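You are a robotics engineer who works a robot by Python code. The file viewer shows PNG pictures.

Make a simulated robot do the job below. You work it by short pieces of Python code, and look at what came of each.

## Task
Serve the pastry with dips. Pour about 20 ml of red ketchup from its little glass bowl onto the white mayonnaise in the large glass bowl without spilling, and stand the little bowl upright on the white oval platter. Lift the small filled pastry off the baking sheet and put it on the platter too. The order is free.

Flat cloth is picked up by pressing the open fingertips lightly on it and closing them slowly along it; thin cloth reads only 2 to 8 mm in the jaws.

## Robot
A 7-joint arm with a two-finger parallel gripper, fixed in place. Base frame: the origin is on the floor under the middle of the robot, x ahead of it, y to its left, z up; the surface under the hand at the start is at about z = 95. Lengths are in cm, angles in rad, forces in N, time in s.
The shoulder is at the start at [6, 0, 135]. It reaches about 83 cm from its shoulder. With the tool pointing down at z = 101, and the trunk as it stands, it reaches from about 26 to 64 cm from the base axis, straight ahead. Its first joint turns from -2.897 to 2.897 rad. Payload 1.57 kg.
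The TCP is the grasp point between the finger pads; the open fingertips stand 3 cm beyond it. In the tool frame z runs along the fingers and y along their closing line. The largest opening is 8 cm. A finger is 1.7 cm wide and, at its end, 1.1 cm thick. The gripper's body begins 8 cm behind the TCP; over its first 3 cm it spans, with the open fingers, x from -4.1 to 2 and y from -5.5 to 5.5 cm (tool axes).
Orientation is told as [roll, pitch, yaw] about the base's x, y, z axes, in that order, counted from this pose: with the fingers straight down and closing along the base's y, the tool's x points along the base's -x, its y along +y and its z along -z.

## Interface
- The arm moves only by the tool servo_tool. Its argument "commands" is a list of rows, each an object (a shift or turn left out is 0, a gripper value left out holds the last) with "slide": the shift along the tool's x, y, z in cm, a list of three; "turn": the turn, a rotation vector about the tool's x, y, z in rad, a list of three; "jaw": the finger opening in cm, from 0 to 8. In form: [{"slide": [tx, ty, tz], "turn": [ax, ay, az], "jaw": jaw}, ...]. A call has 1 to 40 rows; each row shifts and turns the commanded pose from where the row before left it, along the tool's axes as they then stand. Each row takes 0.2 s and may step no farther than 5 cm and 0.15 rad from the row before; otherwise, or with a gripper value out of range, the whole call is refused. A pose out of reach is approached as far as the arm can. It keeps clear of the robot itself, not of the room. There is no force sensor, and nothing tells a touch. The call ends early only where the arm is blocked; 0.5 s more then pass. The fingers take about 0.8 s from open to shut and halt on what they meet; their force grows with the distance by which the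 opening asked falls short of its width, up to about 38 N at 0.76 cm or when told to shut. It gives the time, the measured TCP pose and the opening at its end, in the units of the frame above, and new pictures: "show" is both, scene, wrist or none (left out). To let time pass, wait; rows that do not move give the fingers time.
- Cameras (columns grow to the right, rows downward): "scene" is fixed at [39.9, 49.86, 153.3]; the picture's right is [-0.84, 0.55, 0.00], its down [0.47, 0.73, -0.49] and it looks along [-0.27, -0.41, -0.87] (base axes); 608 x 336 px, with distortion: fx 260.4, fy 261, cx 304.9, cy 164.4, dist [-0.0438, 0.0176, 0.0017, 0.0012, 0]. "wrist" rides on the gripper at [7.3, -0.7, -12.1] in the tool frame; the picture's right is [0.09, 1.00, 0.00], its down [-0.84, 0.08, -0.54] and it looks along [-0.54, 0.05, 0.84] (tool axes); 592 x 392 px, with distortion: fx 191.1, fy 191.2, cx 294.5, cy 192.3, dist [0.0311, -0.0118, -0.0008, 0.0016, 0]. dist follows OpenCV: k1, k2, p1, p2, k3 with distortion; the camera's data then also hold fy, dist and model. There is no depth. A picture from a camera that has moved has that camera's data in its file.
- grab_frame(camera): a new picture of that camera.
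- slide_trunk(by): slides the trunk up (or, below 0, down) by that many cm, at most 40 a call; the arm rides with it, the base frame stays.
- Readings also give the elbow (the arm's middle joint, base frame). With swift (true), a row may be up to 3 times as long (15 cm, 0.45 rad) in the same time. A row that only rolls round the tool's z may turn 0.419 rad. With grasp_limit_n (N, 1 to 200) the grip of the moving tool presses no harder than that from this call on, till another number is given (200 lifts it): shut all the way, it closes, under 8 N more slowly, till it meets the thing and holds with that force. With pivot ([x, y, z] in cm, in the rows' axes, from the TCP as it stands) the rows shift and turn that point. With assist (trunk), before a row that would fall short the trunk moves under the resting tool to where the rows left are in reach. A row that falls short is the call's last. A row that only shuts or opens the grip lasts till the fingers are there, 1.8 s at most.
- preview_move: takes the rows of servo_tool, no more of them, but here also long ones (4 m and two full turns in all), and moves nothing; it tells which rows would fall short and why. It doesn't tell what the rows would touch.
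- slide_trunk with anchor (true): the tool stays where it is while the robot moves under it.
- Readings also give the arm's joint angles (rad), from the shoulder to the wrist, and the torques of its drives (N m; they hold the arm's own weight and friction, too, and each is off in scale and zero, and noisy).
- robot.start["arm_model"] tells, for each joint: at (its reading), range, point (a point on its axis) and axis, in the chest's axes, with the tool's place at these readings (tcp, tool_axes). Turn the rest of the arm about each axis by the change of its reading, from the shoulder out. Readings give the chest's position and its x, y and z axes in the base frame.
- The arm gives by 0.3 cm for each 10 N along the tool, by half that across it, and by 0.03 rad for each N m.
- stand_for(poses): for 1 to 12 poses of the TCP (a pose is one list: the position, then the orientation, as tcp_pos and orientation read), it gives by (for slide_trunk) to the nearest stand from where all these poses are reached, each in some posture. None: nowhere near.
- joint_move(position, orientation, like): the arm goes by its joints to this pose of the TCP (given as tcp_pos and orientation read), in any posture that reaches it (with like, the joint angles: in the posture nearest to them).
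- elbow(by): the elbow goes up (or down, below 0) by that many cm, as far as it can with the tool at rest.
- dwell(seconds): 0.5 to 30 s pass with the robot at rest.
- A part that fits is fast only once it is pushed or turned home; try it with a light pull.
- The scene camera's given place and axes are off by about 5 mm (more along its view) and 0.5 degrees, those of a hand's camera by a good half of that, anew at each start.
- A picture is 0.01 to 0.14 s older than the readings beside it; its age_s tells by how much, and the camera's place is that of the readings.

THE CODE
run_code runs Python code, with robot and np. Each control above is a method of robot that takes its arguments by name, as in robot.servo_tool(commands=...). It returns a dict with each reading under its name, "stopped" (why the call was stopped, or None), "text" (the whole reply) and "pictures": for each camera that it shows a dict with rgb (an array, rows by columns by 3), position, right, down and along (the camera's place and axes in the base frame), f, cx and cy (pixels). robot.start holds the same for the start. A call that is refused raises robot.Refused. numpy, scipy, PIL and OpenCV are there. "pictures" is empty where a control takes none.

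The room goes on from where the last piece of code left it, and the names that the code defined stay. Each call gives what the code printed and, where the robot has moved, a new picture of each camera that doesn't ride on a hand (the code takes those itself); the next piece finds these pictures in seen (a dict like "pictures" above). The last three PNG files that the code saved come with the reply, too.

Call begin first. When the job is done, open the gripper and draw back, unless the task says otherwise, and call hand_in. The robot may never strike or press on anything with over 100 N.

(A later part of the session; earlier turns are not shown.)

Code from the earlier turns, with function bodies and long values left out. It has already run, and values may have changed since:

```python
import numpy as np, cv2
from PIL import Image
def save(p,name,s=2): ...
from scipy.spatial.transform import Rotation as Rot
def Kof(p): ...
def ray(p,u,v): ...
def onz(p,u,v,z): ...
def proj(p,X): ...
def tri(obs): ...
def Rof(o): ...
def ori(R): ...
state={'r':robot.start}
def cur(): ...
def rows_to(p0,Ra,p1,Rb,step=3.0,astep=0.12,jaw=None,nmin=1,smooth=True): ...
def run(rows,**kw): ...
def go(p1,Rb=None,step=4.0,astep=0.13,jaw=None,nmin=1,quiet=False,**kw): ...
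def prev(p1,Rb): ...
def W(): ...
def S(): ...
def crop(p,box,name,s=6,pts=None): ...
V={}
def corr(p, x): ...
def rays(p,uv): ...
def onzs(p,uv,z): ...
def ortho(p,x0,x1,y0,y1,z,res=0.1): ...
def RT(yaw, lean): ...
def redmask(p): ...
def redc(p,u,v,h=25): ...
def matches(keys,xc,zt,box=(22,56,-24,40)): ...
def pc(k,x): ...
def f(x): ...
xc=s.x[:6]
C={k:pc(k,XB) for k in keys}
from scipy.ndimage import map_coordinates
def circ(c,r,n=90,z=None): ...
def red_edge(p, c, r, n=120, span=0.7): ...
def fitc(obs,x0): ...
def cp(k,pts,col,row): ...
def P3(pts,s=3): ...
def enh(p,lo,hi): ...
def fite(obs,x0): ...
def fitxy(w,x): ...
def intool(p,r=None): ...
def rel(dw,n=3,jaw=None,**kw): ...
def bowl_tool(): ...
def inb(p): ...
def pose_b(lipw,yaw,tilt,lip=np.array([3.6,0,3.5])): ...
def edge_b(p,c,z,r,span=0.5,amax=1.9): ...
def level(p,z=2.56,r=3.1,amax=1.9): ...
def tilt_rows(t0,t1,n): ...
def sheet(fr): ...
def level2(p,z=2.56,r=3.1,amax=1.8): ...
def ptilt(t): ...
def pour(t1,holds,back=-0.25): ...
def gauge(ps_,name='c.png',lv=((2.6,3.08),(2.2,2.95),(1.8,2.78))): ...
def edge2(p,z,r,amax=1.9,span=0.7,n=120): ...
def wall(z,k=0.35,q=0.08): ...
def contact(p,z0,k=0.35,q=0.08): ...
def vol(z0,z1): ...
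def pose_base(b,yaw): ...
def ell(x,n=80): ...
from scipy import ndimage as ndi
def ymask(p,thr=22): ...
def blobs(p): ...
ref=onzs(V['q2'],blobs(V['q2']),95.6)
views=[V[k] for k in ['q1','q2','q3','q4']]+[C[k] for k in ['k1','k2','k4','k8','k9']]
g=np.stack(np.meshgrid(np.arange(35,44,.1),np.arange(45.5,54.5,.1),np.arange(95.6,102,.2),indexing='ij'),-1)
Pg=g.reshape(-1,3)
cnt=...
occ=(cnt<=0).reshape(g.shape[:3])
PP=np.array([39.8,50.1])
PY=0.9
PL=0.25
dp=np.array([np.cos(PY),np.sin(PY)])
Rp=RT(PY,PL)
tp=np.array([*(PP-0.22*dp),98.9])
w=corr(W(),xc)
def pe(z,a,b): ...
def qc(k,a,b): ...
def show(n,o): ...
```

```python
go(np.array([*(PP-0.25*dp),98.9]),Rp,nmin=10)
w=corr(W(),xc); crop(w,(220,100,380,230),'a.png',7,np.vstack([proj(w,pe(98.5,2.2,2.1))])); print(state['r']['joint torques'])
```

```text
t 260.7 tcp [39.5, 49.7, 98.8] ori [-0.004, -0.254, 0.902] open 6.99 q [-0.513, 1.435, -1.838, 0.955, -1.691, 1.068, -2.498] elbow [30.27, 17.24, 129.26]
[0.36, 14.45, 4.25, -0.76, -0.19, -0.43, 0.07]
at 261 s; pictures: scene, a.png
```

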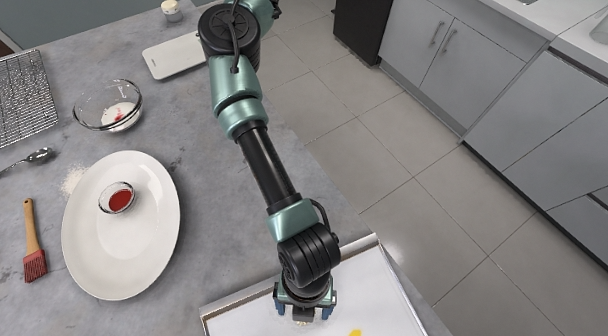

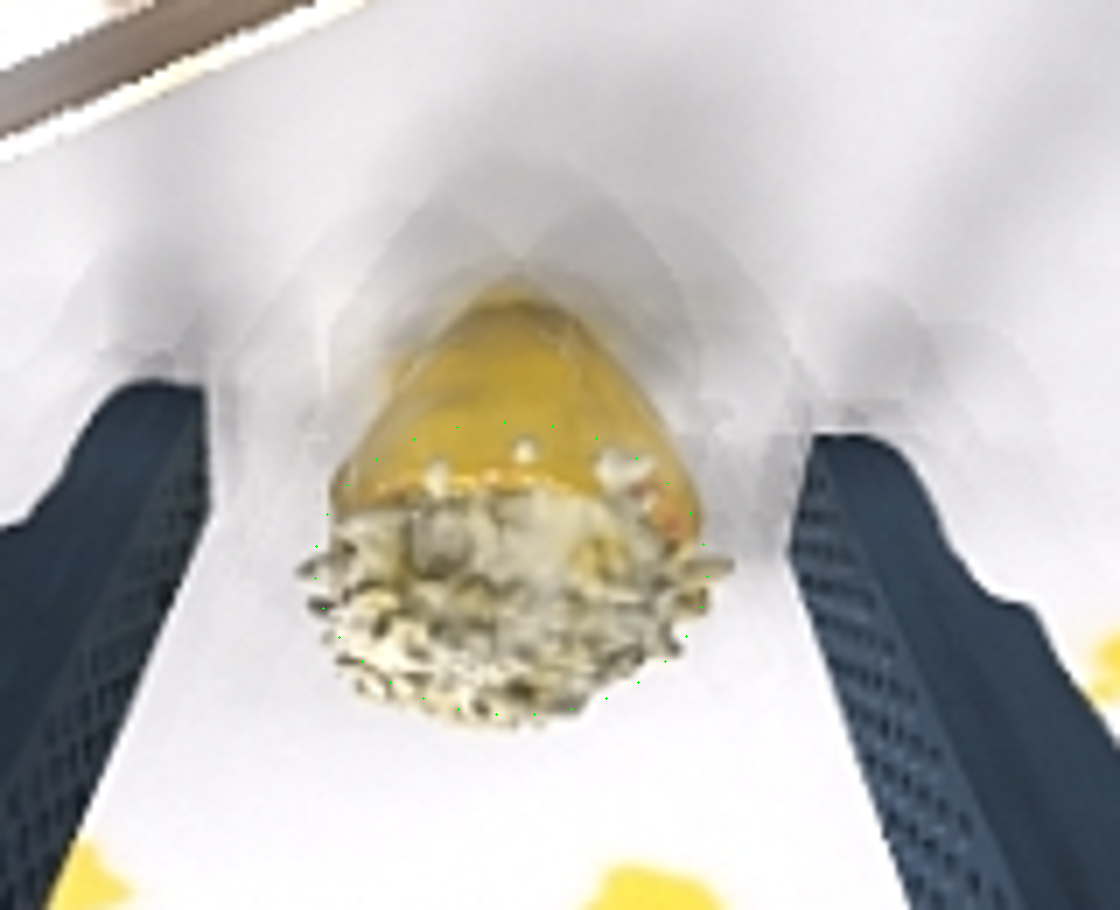

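```python
rel([0.0,0.22,0.05],2)
r=run([{'jaw':5.2},{},{}],grasp_limit_n=3); print(r['opening'])
r=run([{'jaw':2.5},{},{},{},{},{}]); print(r['opening'],r['tcp_pos'])
r=robot.dwell(seconds=0.6); state['r']=r; print(r['opening'])
rg2=r; wg2=W()
rel([0,0,3],8)
wl2=W()
Image.fromarray(np.hstack([crop(wg2,(230,110,360,230),None,6),crop(wl2,(230,110,360,230),None,6)])).save('a.png')
```

```text
t 261.3 tcp [39.56, 50.06, 98.77] ori [-0.004, -0.255, 0.899] open 6.99 q [-0.524, 1.431, -1.834, 0.937, -1.688, 1.068, -2.505] elbow [30.29, 17.11, 129.03]
5.05
2.49 [39.54, 50.07, 98.8]
2.49
t 269.5 tcp [39.58, 50.15, 101.8] ori [-0.004, -0.255, 0.899] open 2.48 q [-0.504, 1.485, -1.815, 0.986, -1.669, 1.115, -2.491] elbow [30.95, 17.1, 131.13]
at 269 s; pictures: scene, a.png
```

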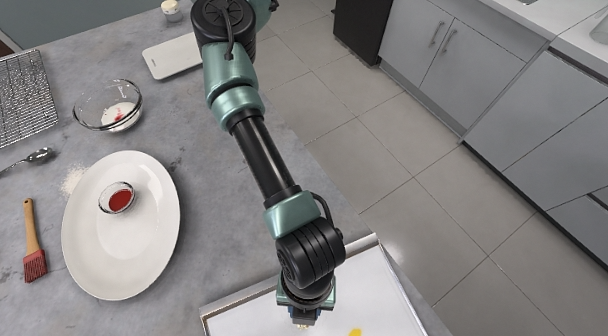

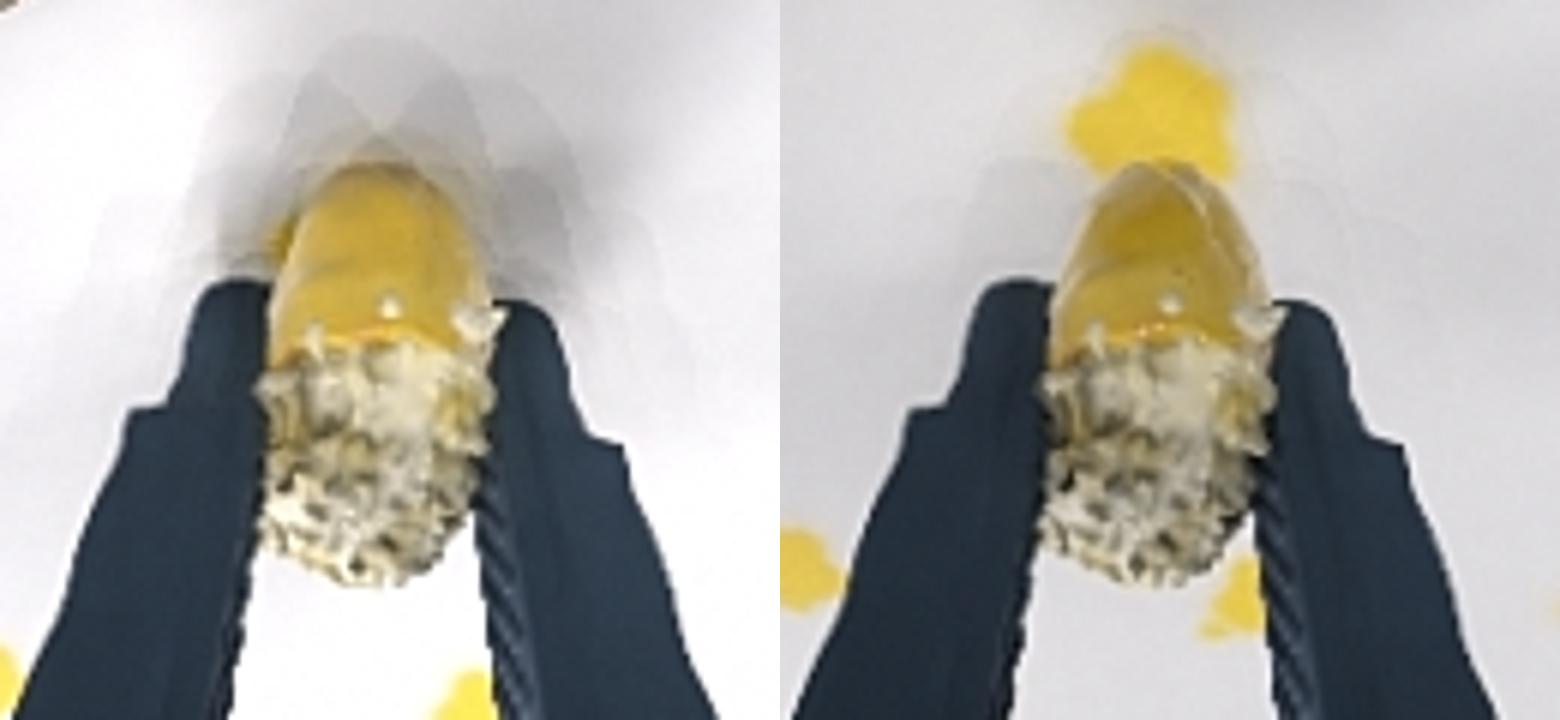

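```python
rel([0,0,-2.95],5)
L=[]
for j in (3.3,4.8):
    r=run([{'jaw':j},{},{}]); print(r['opening'],r['tcp_pos']); L.append(W())
state['r']=robot.dwell(seconds=2); L.append(W())
Image.fromarray(np.vstack([np.hstack([crop(p,(230,110,360,230),None,6) for p in L[:2]]),np.hstack([crop(p,(230,110,360,230),None,6) for p in (L[2],w)])])).save('a.png')
```

```text
t 270.8 tcp [39.6, 50.12, 98.76] ori [-0.004, -0.255, 0.899] open 2.48 q [-0.527, 1.431, -1.834, 0.929, -1.684, 1.068, -2.512] elbow [30.01, 17.5, 129.22]
3.28 [39.59, 50.12, 98.76]
4.77 [39.59, 50.12, 98.76]
at 275 s; pictures: scene, a.png
```

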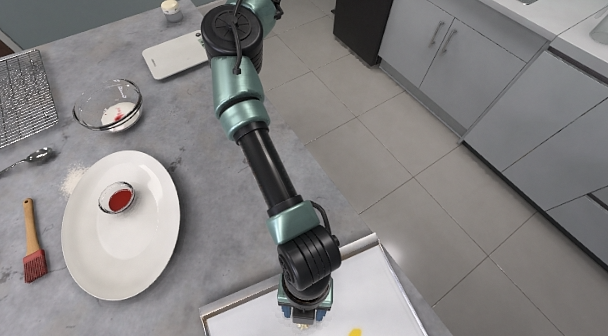

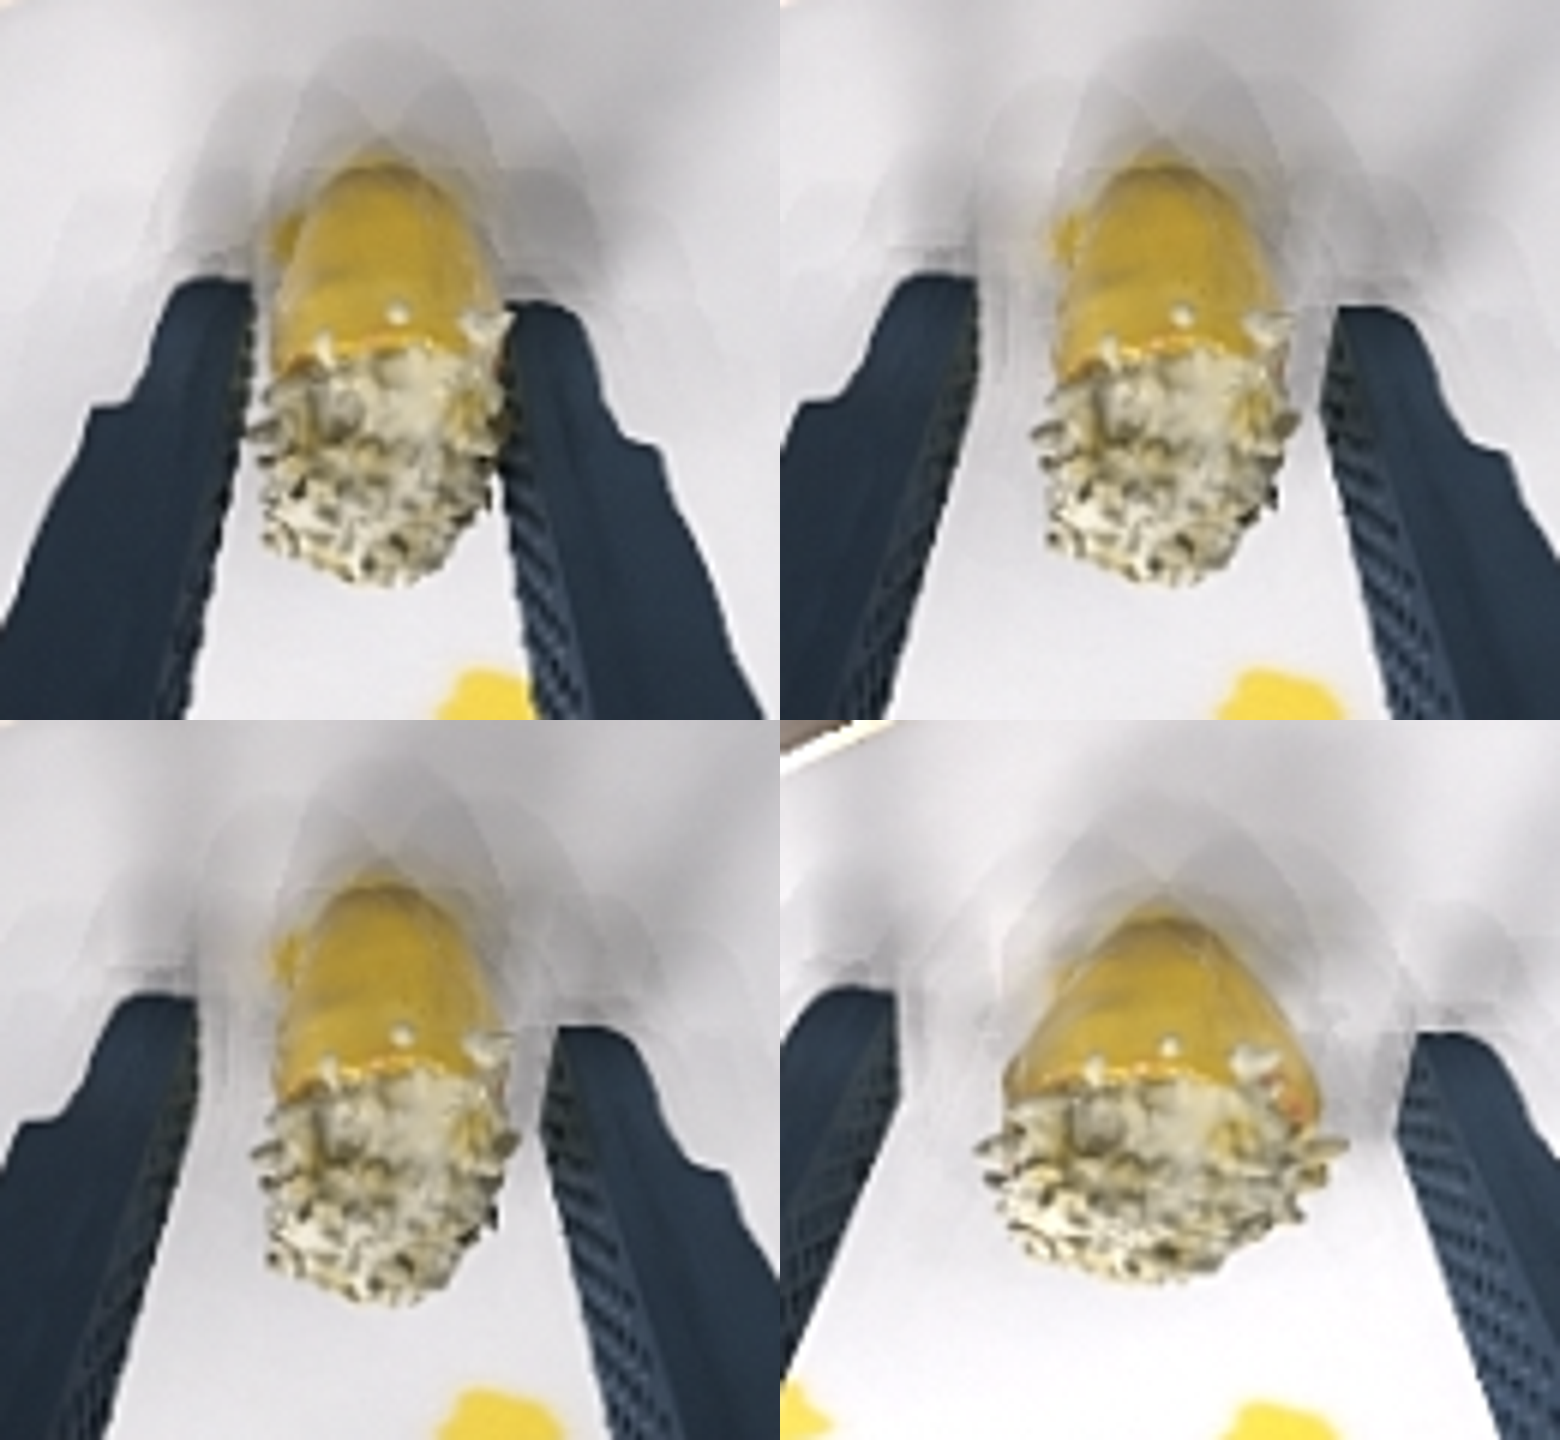

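```python
run([{'jaw':7.0},{}])
go(np.array([*(PP-0.25*dp),98.9])-5*Rp[:,2],Rp,nmin=6); V['r0']=corr(W(),xc)
go([39.6,50,108],RT(0.9,0.25)); V['r1']=corr(W(),xc)
go([37,50.5,106],RT(-0.2,0.3)); V['r2']=corr(W(),xc)
print(robot.preview_move(commands=rows_to(*cur(),[39,49.5,104],RT(-0.67,0.0),5,.15,smooth=False))['text'])
ims=[]
for k in ['q5','q2','q3','r0','r1','r2']:
    u,v=proj(V[k],[39.8,50.1,97.8])[0].astype(int)
    ims.append(crop(V[k],(u-45,v-45,u+45,v+45),None,6))
Image.fromarray(np.vstack([np.hstack(ims[:3]),np.hstack(ims[3:])])).save('a.png')
```

```text
t 277.3 tcp [39.02, 48.99, 104.0] ori [0.003, -0.248, 0.898] open 6.95 q [-0.44, 1.534, -1.806, 1.11, -1.656, 1.148, -2.443] elbow [31.85, 15.37, 132.49]
t 278.1 tcp [39.56, 50.04, 107.87] ori [0.003, -0.246, 0.898] open 6.95 q [-0.471, 1.588, -1.761, 1.047, -1.606, 1.213, -2.496] elbow [31.59, 16.18, 134.23]
t 281.1 tcp [36.96, 50.32, 106.14] ori [-0.003, -0.298, -0.197] open 6.95 q [-0.742, 1.566, -1.855, 0.805, -1.672, 1.421, -1.367] elbow [26.07, 22.43, 133.24]
every row is in reach
at 281 s; pictures: scene, a.png
```

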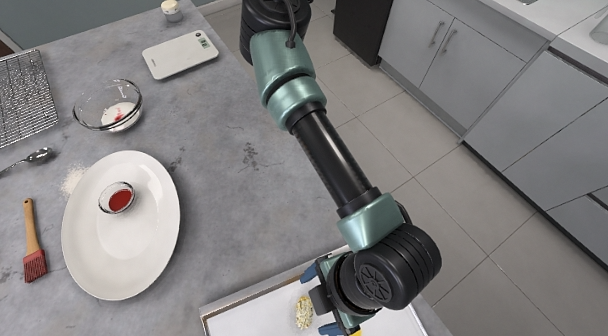

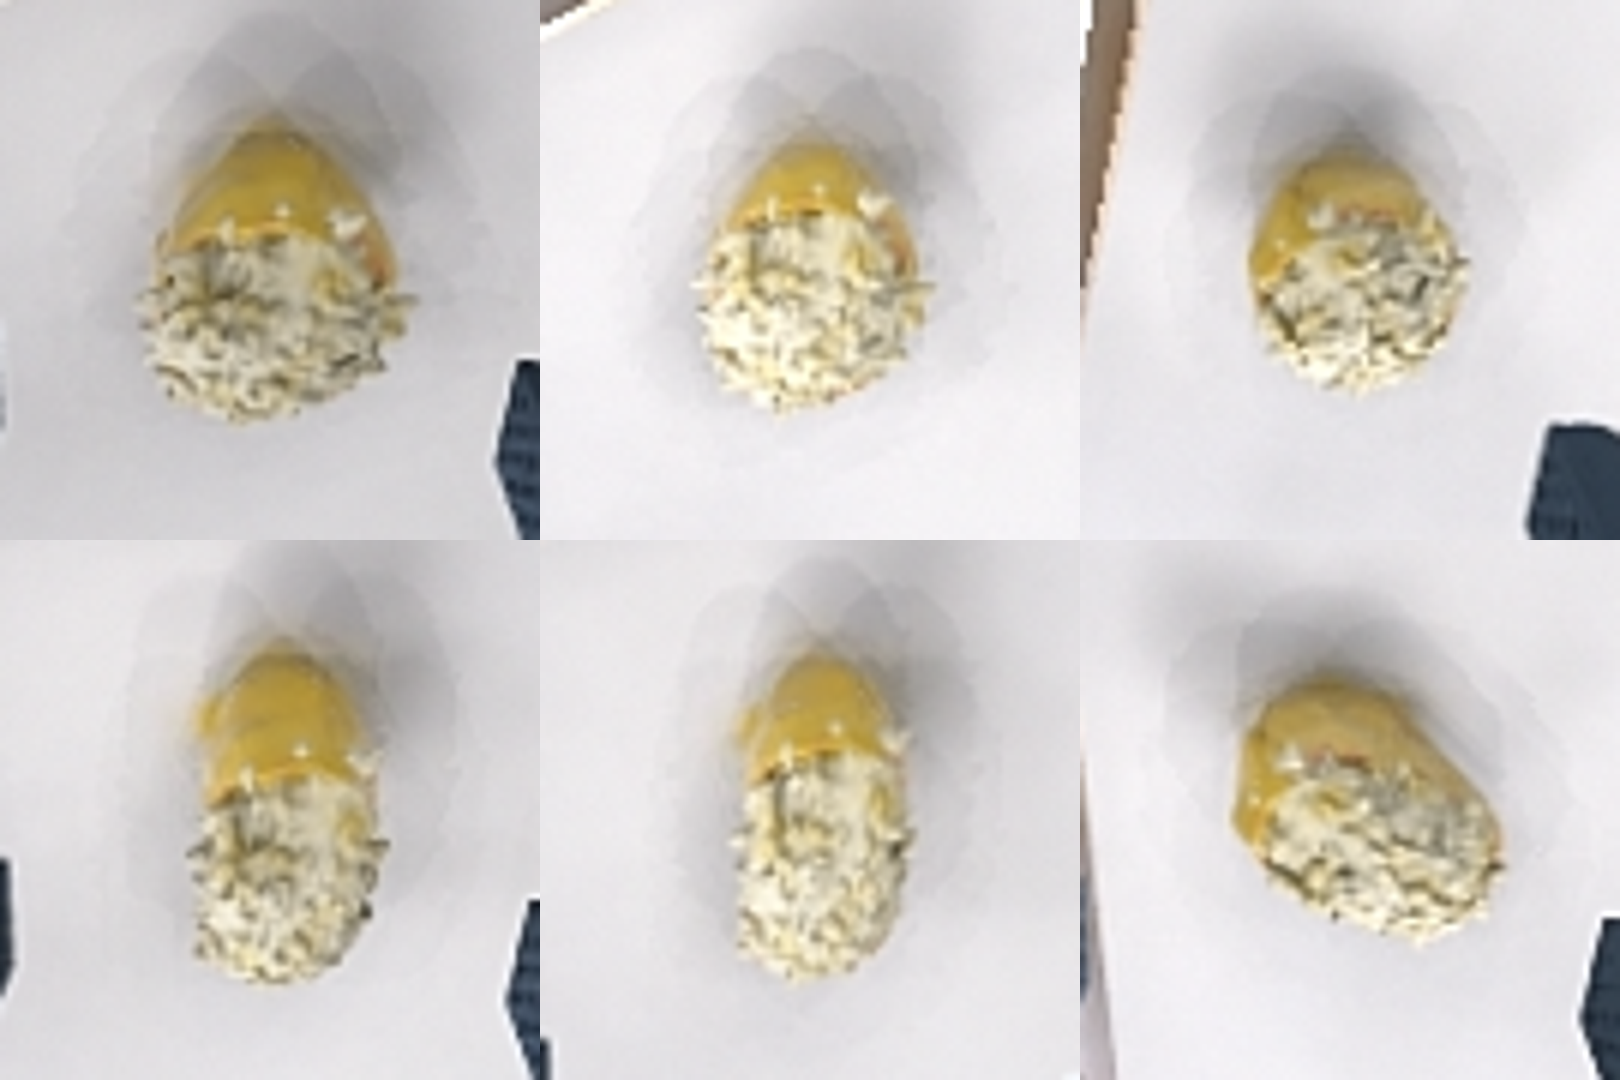

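```python
# tool closing along the pastry's long axis; small roll outward for reach
Rq=Rot.from_rotvec(0.10*np.array([np.sin(PY),-np.cos(PY),0])).as_matrix()@RT(PY-np.pi/2,0.1); print(Rq[:,2],Rq[:,1])
go([38.5,48.8,107],Rq)
r=robot.slide_trunk(by=-6,anchor=True); state['r']=r; print(r['text'])
tq=np.array([*PP,98.3])-0.6*Rq[:,2]
prev(tq,Rq)
go(tq-5*Rq[:,2],Rq,jaw=8.0,nmin=5); V['r3']=corr(W(),xc)
crop(V['r3'],(220,90,380,230),'a.png',7,proj(V['r3'],pe(98.5,2.6,1.4)))
```

```text
[ 0.14  0.02 -0.99] [0.62 0.78 0.1 ]
t 282.7 tcp [38.47, 48.84, 106.73] ori [0.106, -0.102, -0.683] open 6.95 q [-0.597, 1.564, -1.768, 0.881, -1.595, 1.382, -0.97] elbow [29.45, 19.2, 133.29]
time: 284.3
tcp_pos: [38.53, 48.99, 106.69]
orientation: [0.106, -0.104, -0.681]
opening: 6.95
joint angles: [-0.579, 1.651, -1.709, 0.908, -1.567, 1.482, -0.979]
joint torques: [-0.52, 13.76, 4.14, -1.88, -0.1, -0.23, 0.04]
elbow: [29.43, 18.78, 130.24]
trunk travel left (down, up): [-65.6, 33.4]
chest position: [-0.06, 0.02, 128.17]
chest axes: [[1.0, 0.0, 0.0], [0.0, 1.0, 0.0], [0.0, 0.0, 1.0]]
every row is in reach
t 285.6 tcp [38.86, 49.91, 104.06] ori [0.106, -0.104, -0.681] open 7.99 q [-0.642, 1.597, -1.728, 0.789, -1.585, 1.438, -1.026] elbow [28.03, 20.67, 128.35]
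at 286 s; pictures: scene, a.png
```

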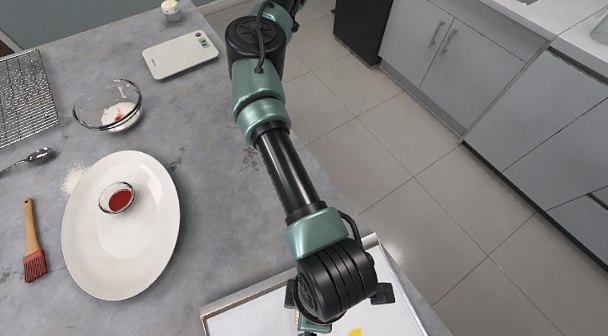

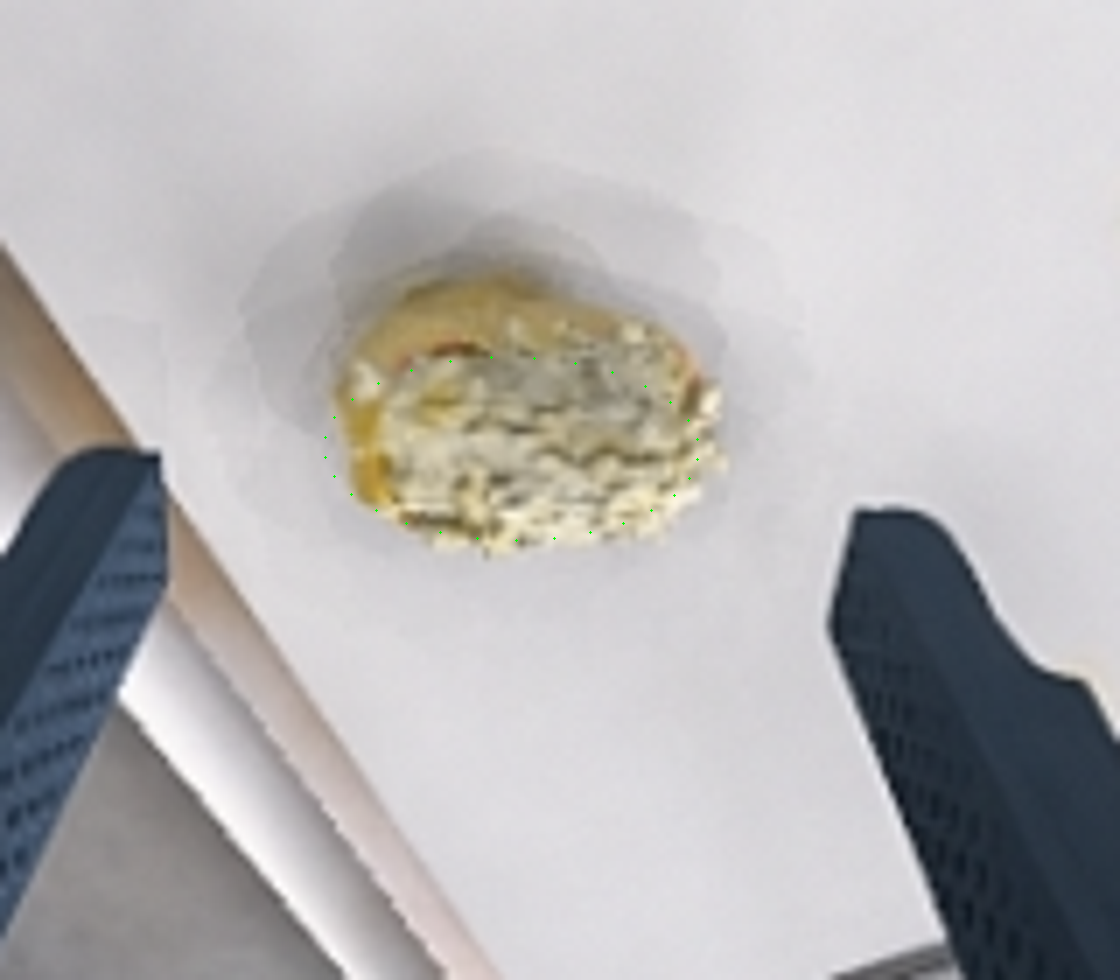

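```python
def line_on(k,pts,s,z,off=(0,0)):
    return onzs(V[k],(np.array(pts,float)+.5)/s-.5+off,z)[:,:2]
for z in (95.4,96.0,97.0):
    A=line_on('q2',[(300,238),(520,122),(750,8)],2,z); B=line_on('r3',[(0,245),(170,495),(500,975)],7,z,(220,90))
    print(z,A.tolist(),B.tolist())
n_=np.array([0.185,0.983])
for z in (95.4,96.0,97.0):
    print(z,(PP-line_on('q2',[(520,122)],2,z))@n_,(PP-line_on('r3',[(170,495)],7,z,(220,90)))@n_)
for op in (6.4,8):
    P=[tq+np.r_[0.2*dp,0]+Rq@[sx*.85,-(op/2+1.2),2.6] for sx in (-1,1)]
    print(op,P,[(PP-p[:2])@n_ for p in P])
```

```text
95.4 [[57.79034968513414, 41.49543546786434], [40.82125951320377, 44.59773620366911], [29.246723516643474, 47.071349477179716]] [[34.294910669494335, 45.307966203115114], [38.658315246993816, 44.44005475954554], [52.18724341293945, 41.836523013119496]]
96.0 [[57.20824388065262, 41.50536986716627], [40.6530565916017, 44.53200059325935], [29.360841790133687, 46.94527853619764]] [[34.20764608979705, 45.56717883667071], [38.43770507773837, 44.72579075600997], [51.55318936738594, 42.20182290733726]]
97.0 [[56.23806753985008, 41.52192719933617], [40.37271838893157, 44.42244124257641], [29.55103891261738, 46.73516030122751]] [[34.06220512363492, 45.99919989259672], [38.07002146231262, 45.202017416784024], [50.49643262479674, 42.81065606436687]]
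95.4 [5.22] [5.77]
96.0 [5.32] [5.53]
97.0 [5.48] [5.13]
6.4 [array([38.14, 46.33, 95.97]), array([36.83, 47.39, 95.8 ])] [np.float64(4.016552794171293), np.float64(3.213100413471049)]
8 [array([37.65, 45.7 , 95.89]), array([36.33, 46.77, 95.72])] [np.float64(4.721022267465382), np.float64(3.9175698867651443)]
at 286 s; pictures: none, as the robot has not moved
```

```python
run([{'jaw':6.6},{},{}])
tq2=tq+np.r_[0.2*dp,0]
go(tq2-2.5*Rq[:,2],Rq,nmin=4,quiet=True)
go(tq2,Rq,nmin=6)
L=[W()]
for j in (5.4,4.8):
    r=run([{'jaw':j},{}]); print(r['opening'],r['tcp_pos']); L.append(W())
Image.fromarray(np.hstack([crop(p,(235,115,355,225),None,5) for p in L])).save('a.png')
```

```text
t 290.0 tcp [39.91, 50.51, 99.2] ori [0.094, -0.093, -0.679] open 6.65 q [-0.737, 1.499, -1.74, 0.571, -1.592, 1.374, -1.141] elbow [26.06, 21.96, 125.6]
5.44 [39.71, 50.41, 99.18]
4.81 [39.8, 50.37, 99.0]
at 297 s; pictures: scene, a.png
```

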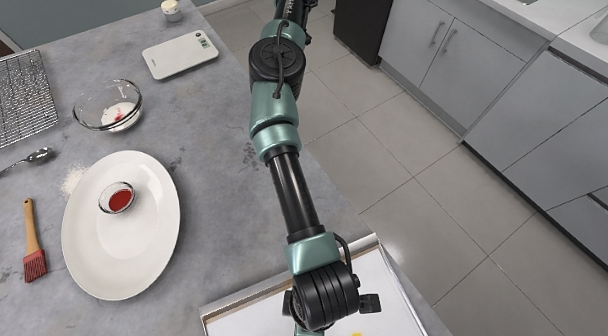

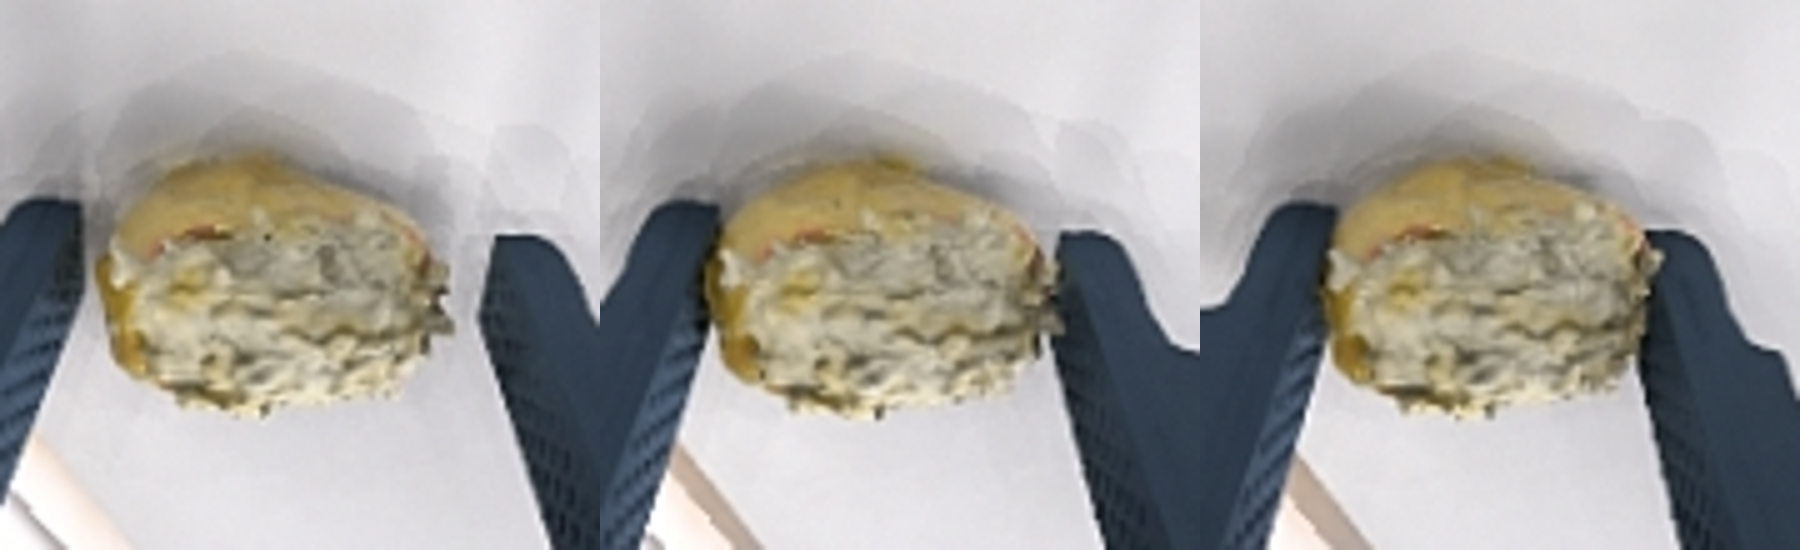

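```python
L=[L[-1]]
for j in (4.42,4.05):
    r=run([{'jaw':j},{}]); print(r['opening'],r['tcp_pos']); L.append(W())
Image.fromarray(np.hstack([crop(p,(235,115,355,225),None,5) for p in L])).save('a.png')
```

```text
4.33 [39.81, 50.37, 98.96]
4.06 [39.9, 50.51, 98.93]
at 304 s; pictures: scene, a.png
```

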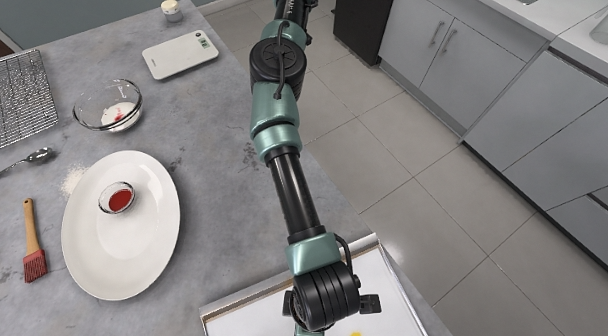

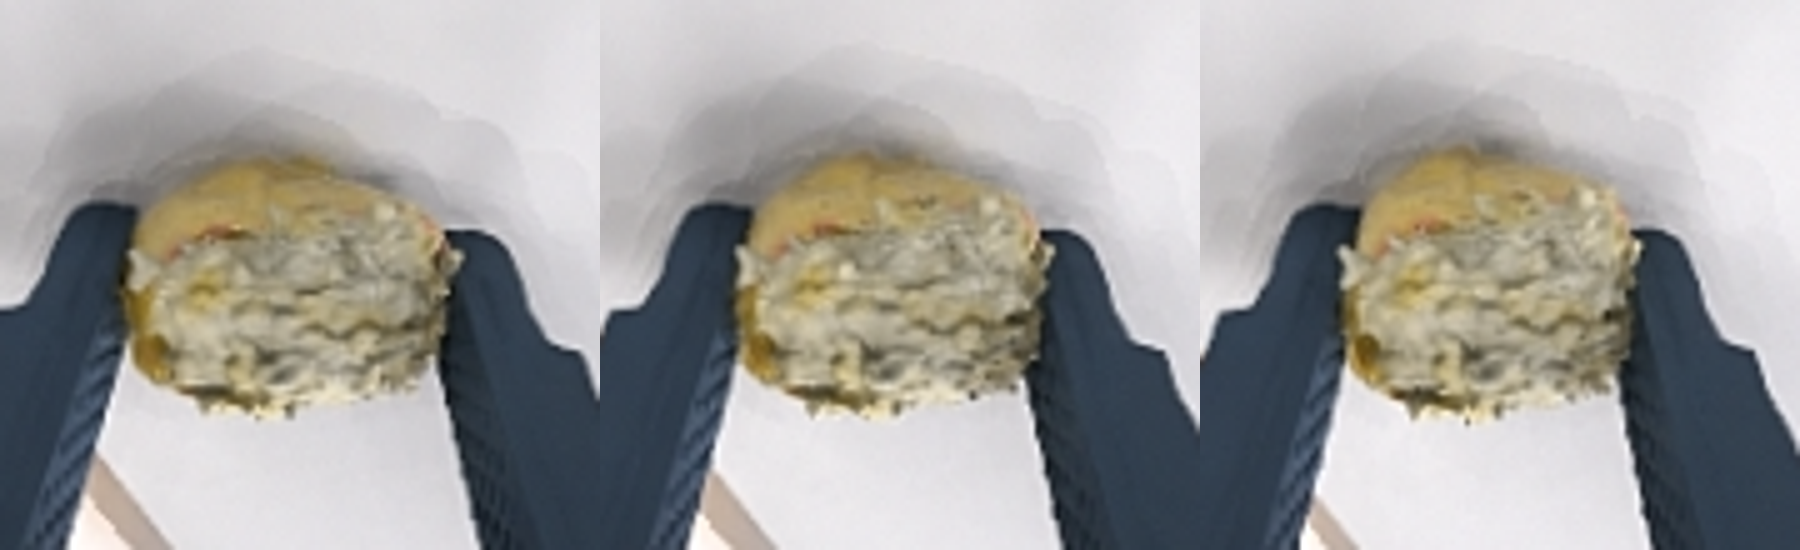

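```python
rg3=state['r']; L=[L[-1]]
rel([0,0,1.5],6); L.append(W())
state['r']=robot.dwell(seconds=3); L.append(W())
Image.fromarray(np.hstack([crop(p,(235,105,355,225),None,5) for p in L])).save('a.png')
def shift(a,b):
    g=lambda p:cv2.cvtColor(p['rgb'],cv2.COLOR_RGB2GRAY).astype(np.float32)
    res=cv2.matchTemplate(g(b)[150:203,264:322],g(a)[160:193,274:312],cv2.TM_CCOEFF_NORMED); _,mx,_,l=cv2.minMaxLoc(res); return l[0]-10,l[1]-10,round(mx,2)
print(shift(L[0],L[1]),shift(L[0],L[2]))
```

```text
t 305.0 tcp [39.9, 50.41, 100.48] ori [0.096, -0.095, -0.683] open 4.06 q [-0.721, 1.524, -1.738, 0.606, -1.59, 1.391, -1.121] elbow [26.62, 22.15, 126.36]
(10, -10, 0.15) (10, -10, 0.15)
at 308 s; pictures: scene, a.png
```

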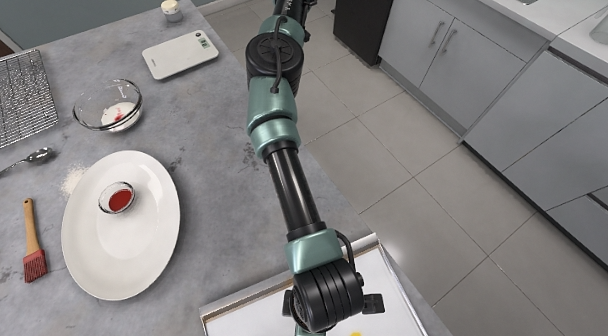

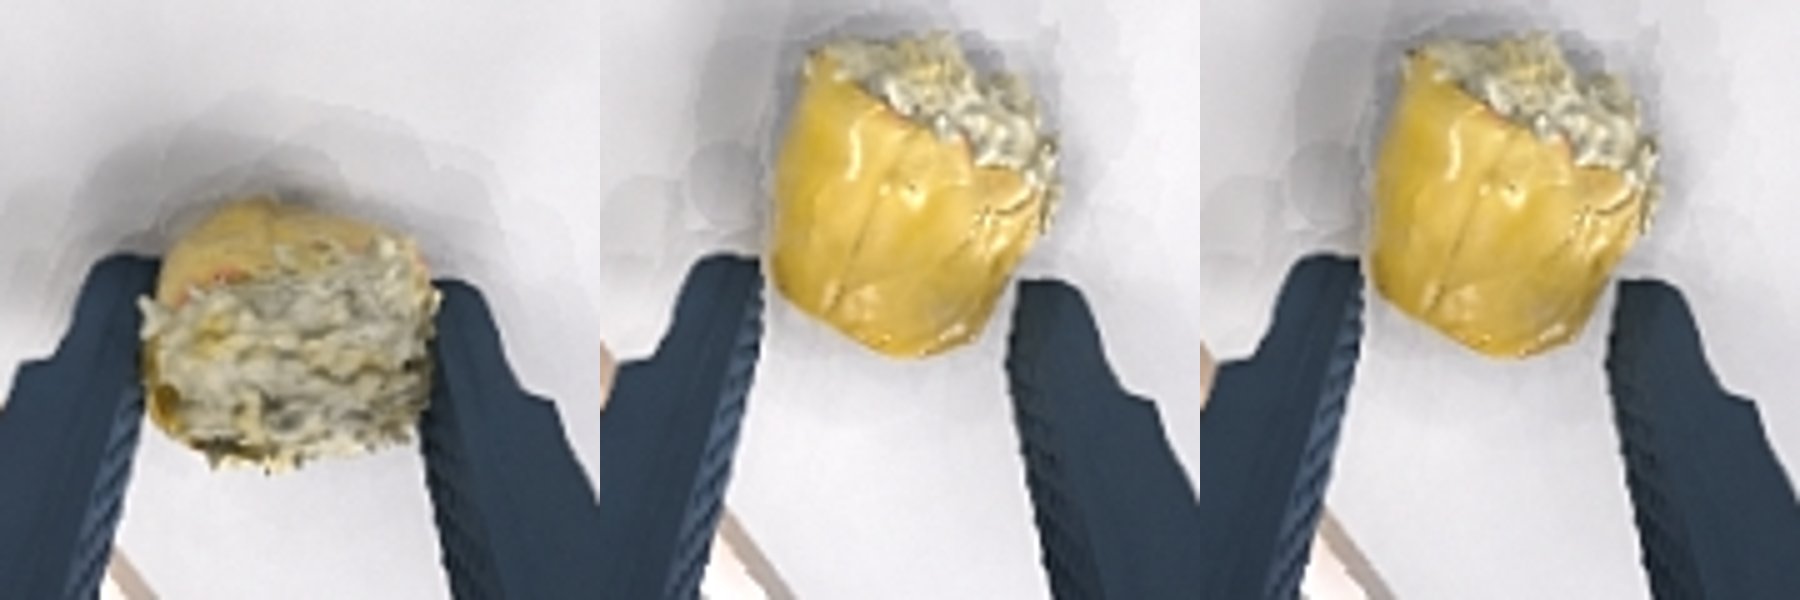

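```python
run([{'jaw':7.0},{}])
rel([0,0,4.0],6); V['t0']=corr(W(),xc)
go([38,51.5,109],RT(-0.67,0.1)); V['t1']=corr(W(),xc)
go([37,50,107],RT(0.1,0.35)); V['t2']=corr(W(),xc)
go([38.5,51,108],RT(0.9,0.2)); V['t3']=corr(W(),xc)
go([36.5,48,104],RT(0.9,0.6)); V['t4']=corr(W(),xc)
ims=[]
for k in ['t0','t1','t2','t3','t4']:
    u,v=proj(V[k],[38.3,51.3,97])[0].astype(int)
    ims.append(crop(V[k],(u-45,v-45,u+45,v+45),None,6))
s_=S(); ims.append(crop(s_,(285,291,330,336),None,12))
Image.fromarray(np.vstack([np.hstack(ims[:3]),np.hstack(ims[3:])])).save('a.png')
```

```text
t 310.4 tcp [39.79, 50.35, 104.42] ori [0.096, -0.097, -0.683] open 6.98 q [-0.698, 1.593, -1.719, 0.653, -1.569, 1.456, -1.107] elbow [27.26, 21.65, 128.33]
t 311.3 tcp [38.06, 51.13, 108.14] ori [0.019, -0.1, -0.67] open 6.98 q [-0.927, 1.623, -1.698, 0.246, -1.536, 1.599, -1.304] elbow [21.6, 25.69, 129.56]
t 313.6 tcp [37.16, 50.05, 107.14] ori [-0.002, -0.35, 0.101] open 6.98 q [-0.606, 1.721, -1.813, 1.077, -1.676, 1.435, -1.545] elbow [28.95, 19.39, 131.85]
t 316.0 tcp [38.51, 51.0, 107.99] ori [0.001, -0.204, 0.898] open 6.98 q [-0.532, 1.676, -1.691, 0.967, -1.532, 1.363, -2.534] elbow [30.21, 17.99, 130.78]
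t 317.4 tcp [36.38, 47.97, 103.95] ori [0.004, -0.595, 0.905] open 6.98 q [-0.225, 1.688, -1.84, 1.682, -2.059, 1.009, -1.922] elbow [34.57, 9.47, 130.55]
at 317 s; pictures: scene, a.png
```

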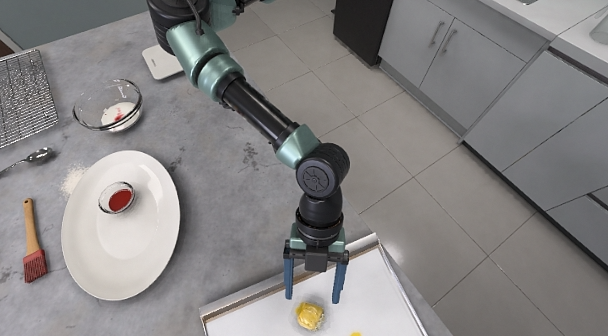

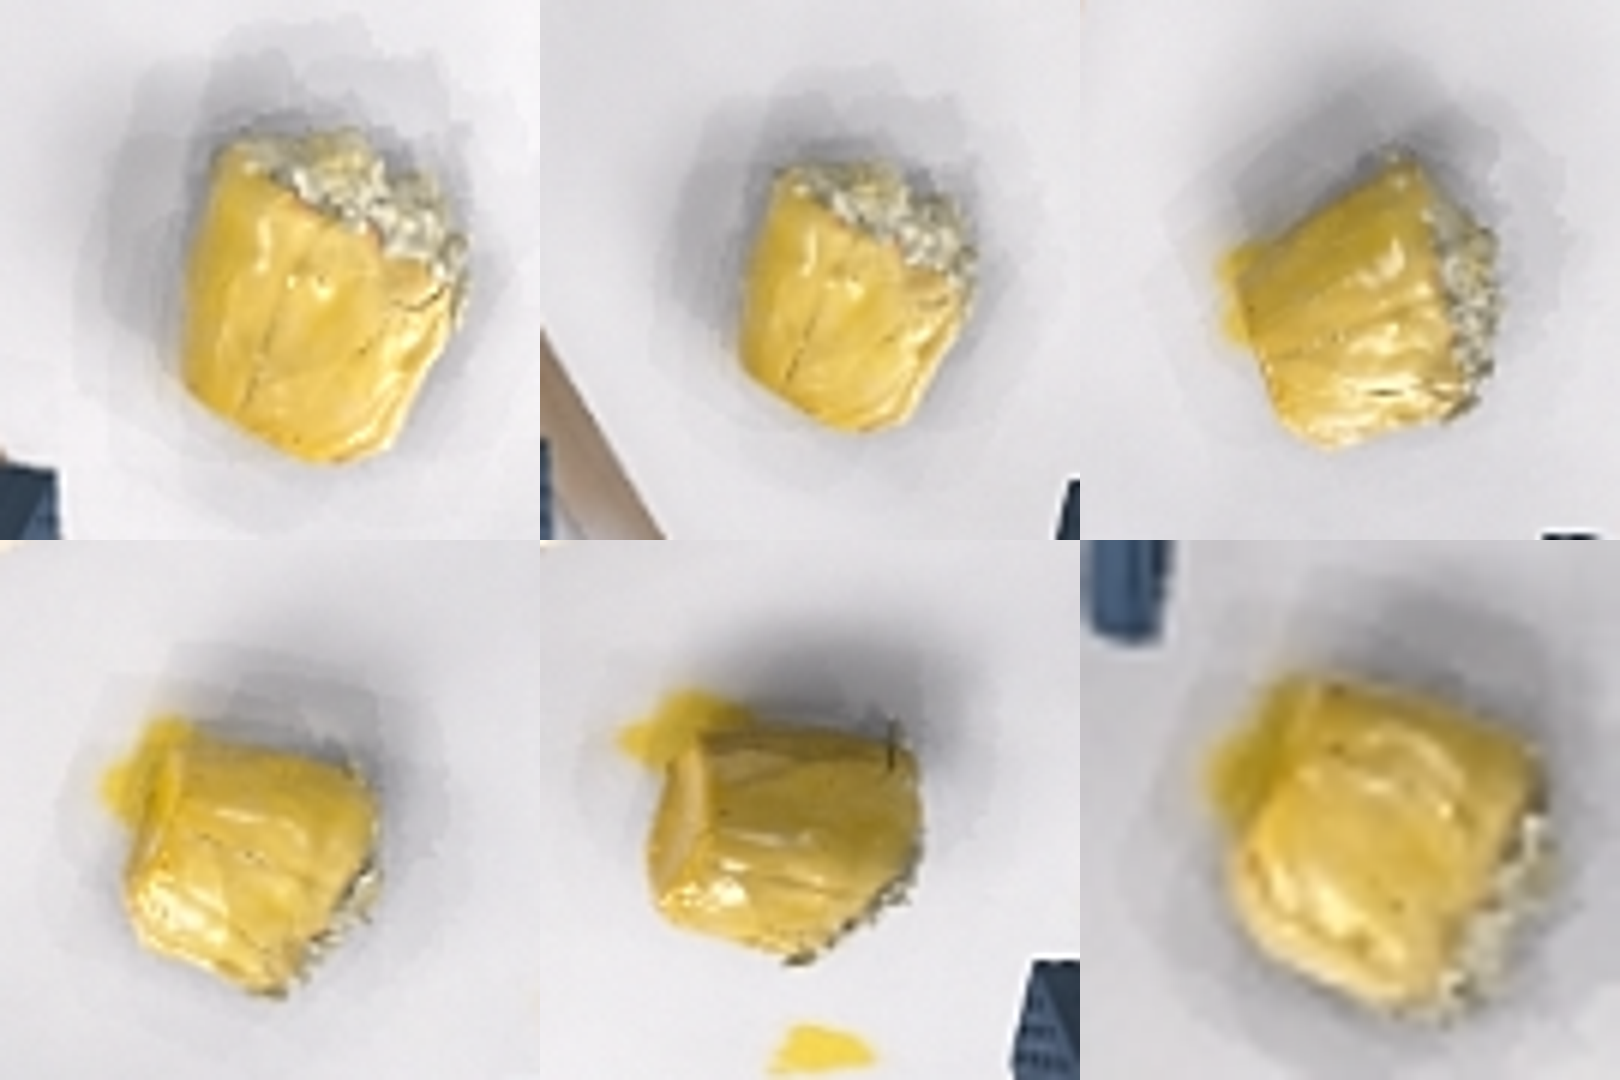

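```python
def sil(p,c,h=50):
    im=p['rgb'].astype(float); y=(im[...,0]+im[...,1])/2-im[...,2]
    m=ndi.binary_fill_holes(ndi.binary_closing(y>14,iterations=2))
    l,n=ndi.label(m); u,v=proj(p,c)[0].astype(int); return l==l[v,u]
def hull(keys,c,z0,show=True):
    g=np.stack(np.meshgrid(np.arange(c[0]-4.5,c[0]+4.5,.1),np.arange(c[1]-4.5,c[1]+4.5,.1),np.arange(z0,z0+6.5,.1),indexing='ij'),-1); Pg=g.reshape(-1,3)
    ok=np.ones(len(Pg),bool)
    for k in keys:
        p=V[k]; m=sil(p,c); idx=np.nonzero(ok)[0]; uv=proj(p,Pg[idx])
        ok[idx]=map_coordinates(m.astype(float),[uv[:,1],uv[:,0]],order=1)>=0.5
    Q=Pg[ok]; print('vol',len(Q)*1e-3,'centroid',Q.mean(0),'zmax',Q[:,2].max())
    occ=ok.reshape(g.shape[:3]); top=np.where(occ.any(2),(occ*np.arange(occ.shape[2])).max(2),0)
    return Q,top
Q,top=hull(['t0','t1','t2','t3','t4'],[38.3,51.3,97],95.35)
ims=[]
for k in ['t0','t1','t2','t3']:
    im,_=ortho(V[k],33.8,42.8,46.8,55.8,97.2,0.02); 
    for i in range(1,9): cv2.line(im,(i*50,0),(i*50,449),(0,120,255),1); cv2.line(im,(0,i*50),(449,i*50),(0,120,255),1)
    ims.append(im[:450,:450])
Image.fromarray(np.hstack(ims)).save('a.png')
for A in (2.05,):
    a=np.array([np.cos(A),np.sin(A)]); c=np.array([np.sin(A),-np.cos(A)]); d=Q[:,:2]-Q[:,:2].mean(0)
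    for s0 in np.arange(-2.5,2.6,0.5):
        m=np.abs(d@a-s0)<0.1
        if m.sum(): print(s0,'c',round((d@c)[m].min(),2),round((d@c)[m].max(),2),'z',round(Q[m,2].min(),2),round(Q[m,2].max(),2))
```

```text
vol 71.371 centroid [39.18 51.45 97.2 ] zmax 100.94999999999968
-2.5 c -1.34 1.61 z 95.35 97.25
-2.0 c -1.65 1.84 z 95.35 98.25
-1.5 c -1.87 2.88 z 95.35 99.55
-1.0 c -2.04 2.97 z 95.35 100.45
-0.5 c -2.16 2.85 z 95.35 100.95
0.0 c -2.33 2.85 z 95.35 100.55
0.5 c -2.51 2.91 z 95.35 100.05
1.0 c -2.54 2.78 z 95.35 99.55
1.5 c -2.4 2.34 z 95.35 98.95
2.0 c -1.68 2.03 z 95.35 98.25
2.5 c -0.96 1.28 z 95.35 97.65
at 317 s; pictures: a.png
```

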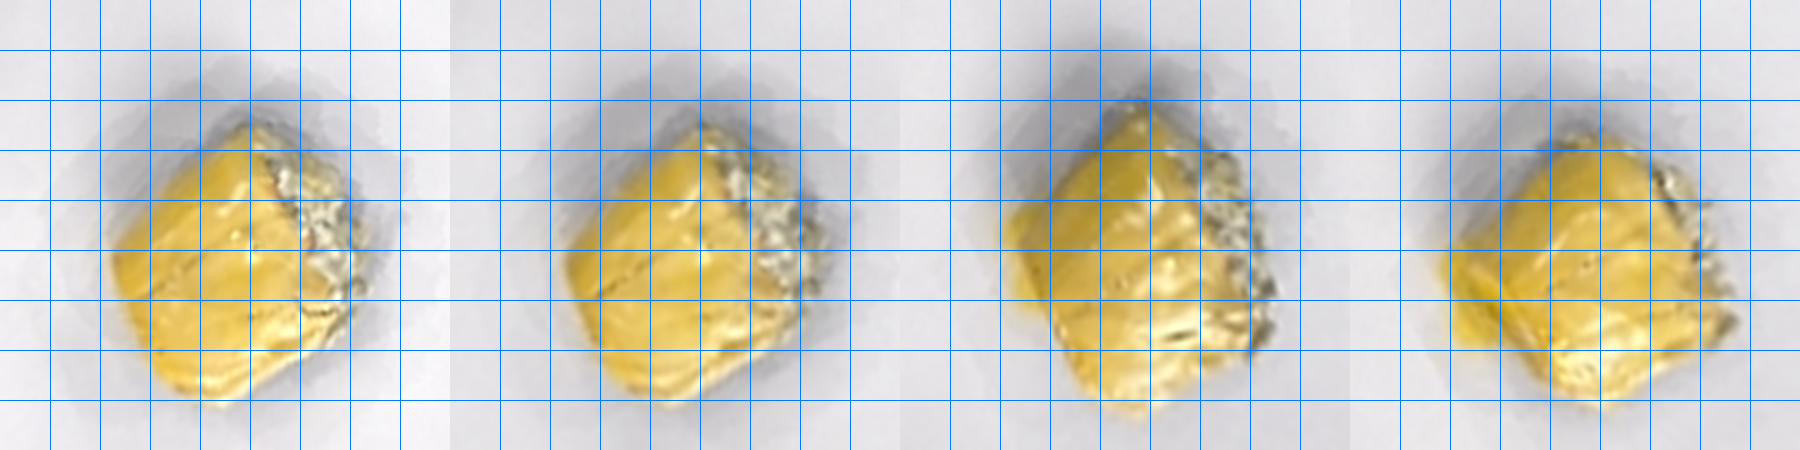

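```python
PC=np.array([39.3,51.3]); A=2.11
def Rtilt(yaw,t,rad=1.0): return Rot.from_rotvec(t*np.array([np.sin(rad),-np.cos(rad),0])).as_matrix()@RT(yaw,0)
Rc=Rtilt(A-np.pi,0.135)
tc=np.array([*PC,96.95])-1.65*Rc[:,2]; print(tc)
go([37.5,49,107],RT(0.5,0.3),quiet=True)
go(tc-6*Rc[:,2],Rc,jaw=6.2); prev(tc,Rc)
V['u0']=corr(W(),xc)
go(tc-0.6*Rc[:,2],Rc,nmin=8)
V['u1']=corr(W(),xc); print(state['r']['joint torques'])
Image.fromarray(np.hstack([crop(V[k],(230,80,360,220),None,6) for k in ('u0','u1')])).save('a.png')
```

```text
[39.18 51.11 98.58]
t 323.3 tcp [38.73, 50.39, 104.63] ori [0.121, 0.055, -1.027] open 6.32 q [-0.571, 1.599, -1.676, 0.853, -1.538, 1.391, -0.684] elbow [29.5, 19.07, 128.52]
every row is in reach
t 325.7 tcp [39.23, 51.05, 99.44] ori [0.122, 0.065, -1.027] open 6.23 q [-0.62, 1.504, -1.703, 0.747, -1.566, 1.3, -0.735] elbow [28.5, 19.8, 125.46]
[-0.4, 15.17, 3.59, -1.25, -0.1, -0.19, 0.08]
at 326 s; pictures: scene, a.png
```

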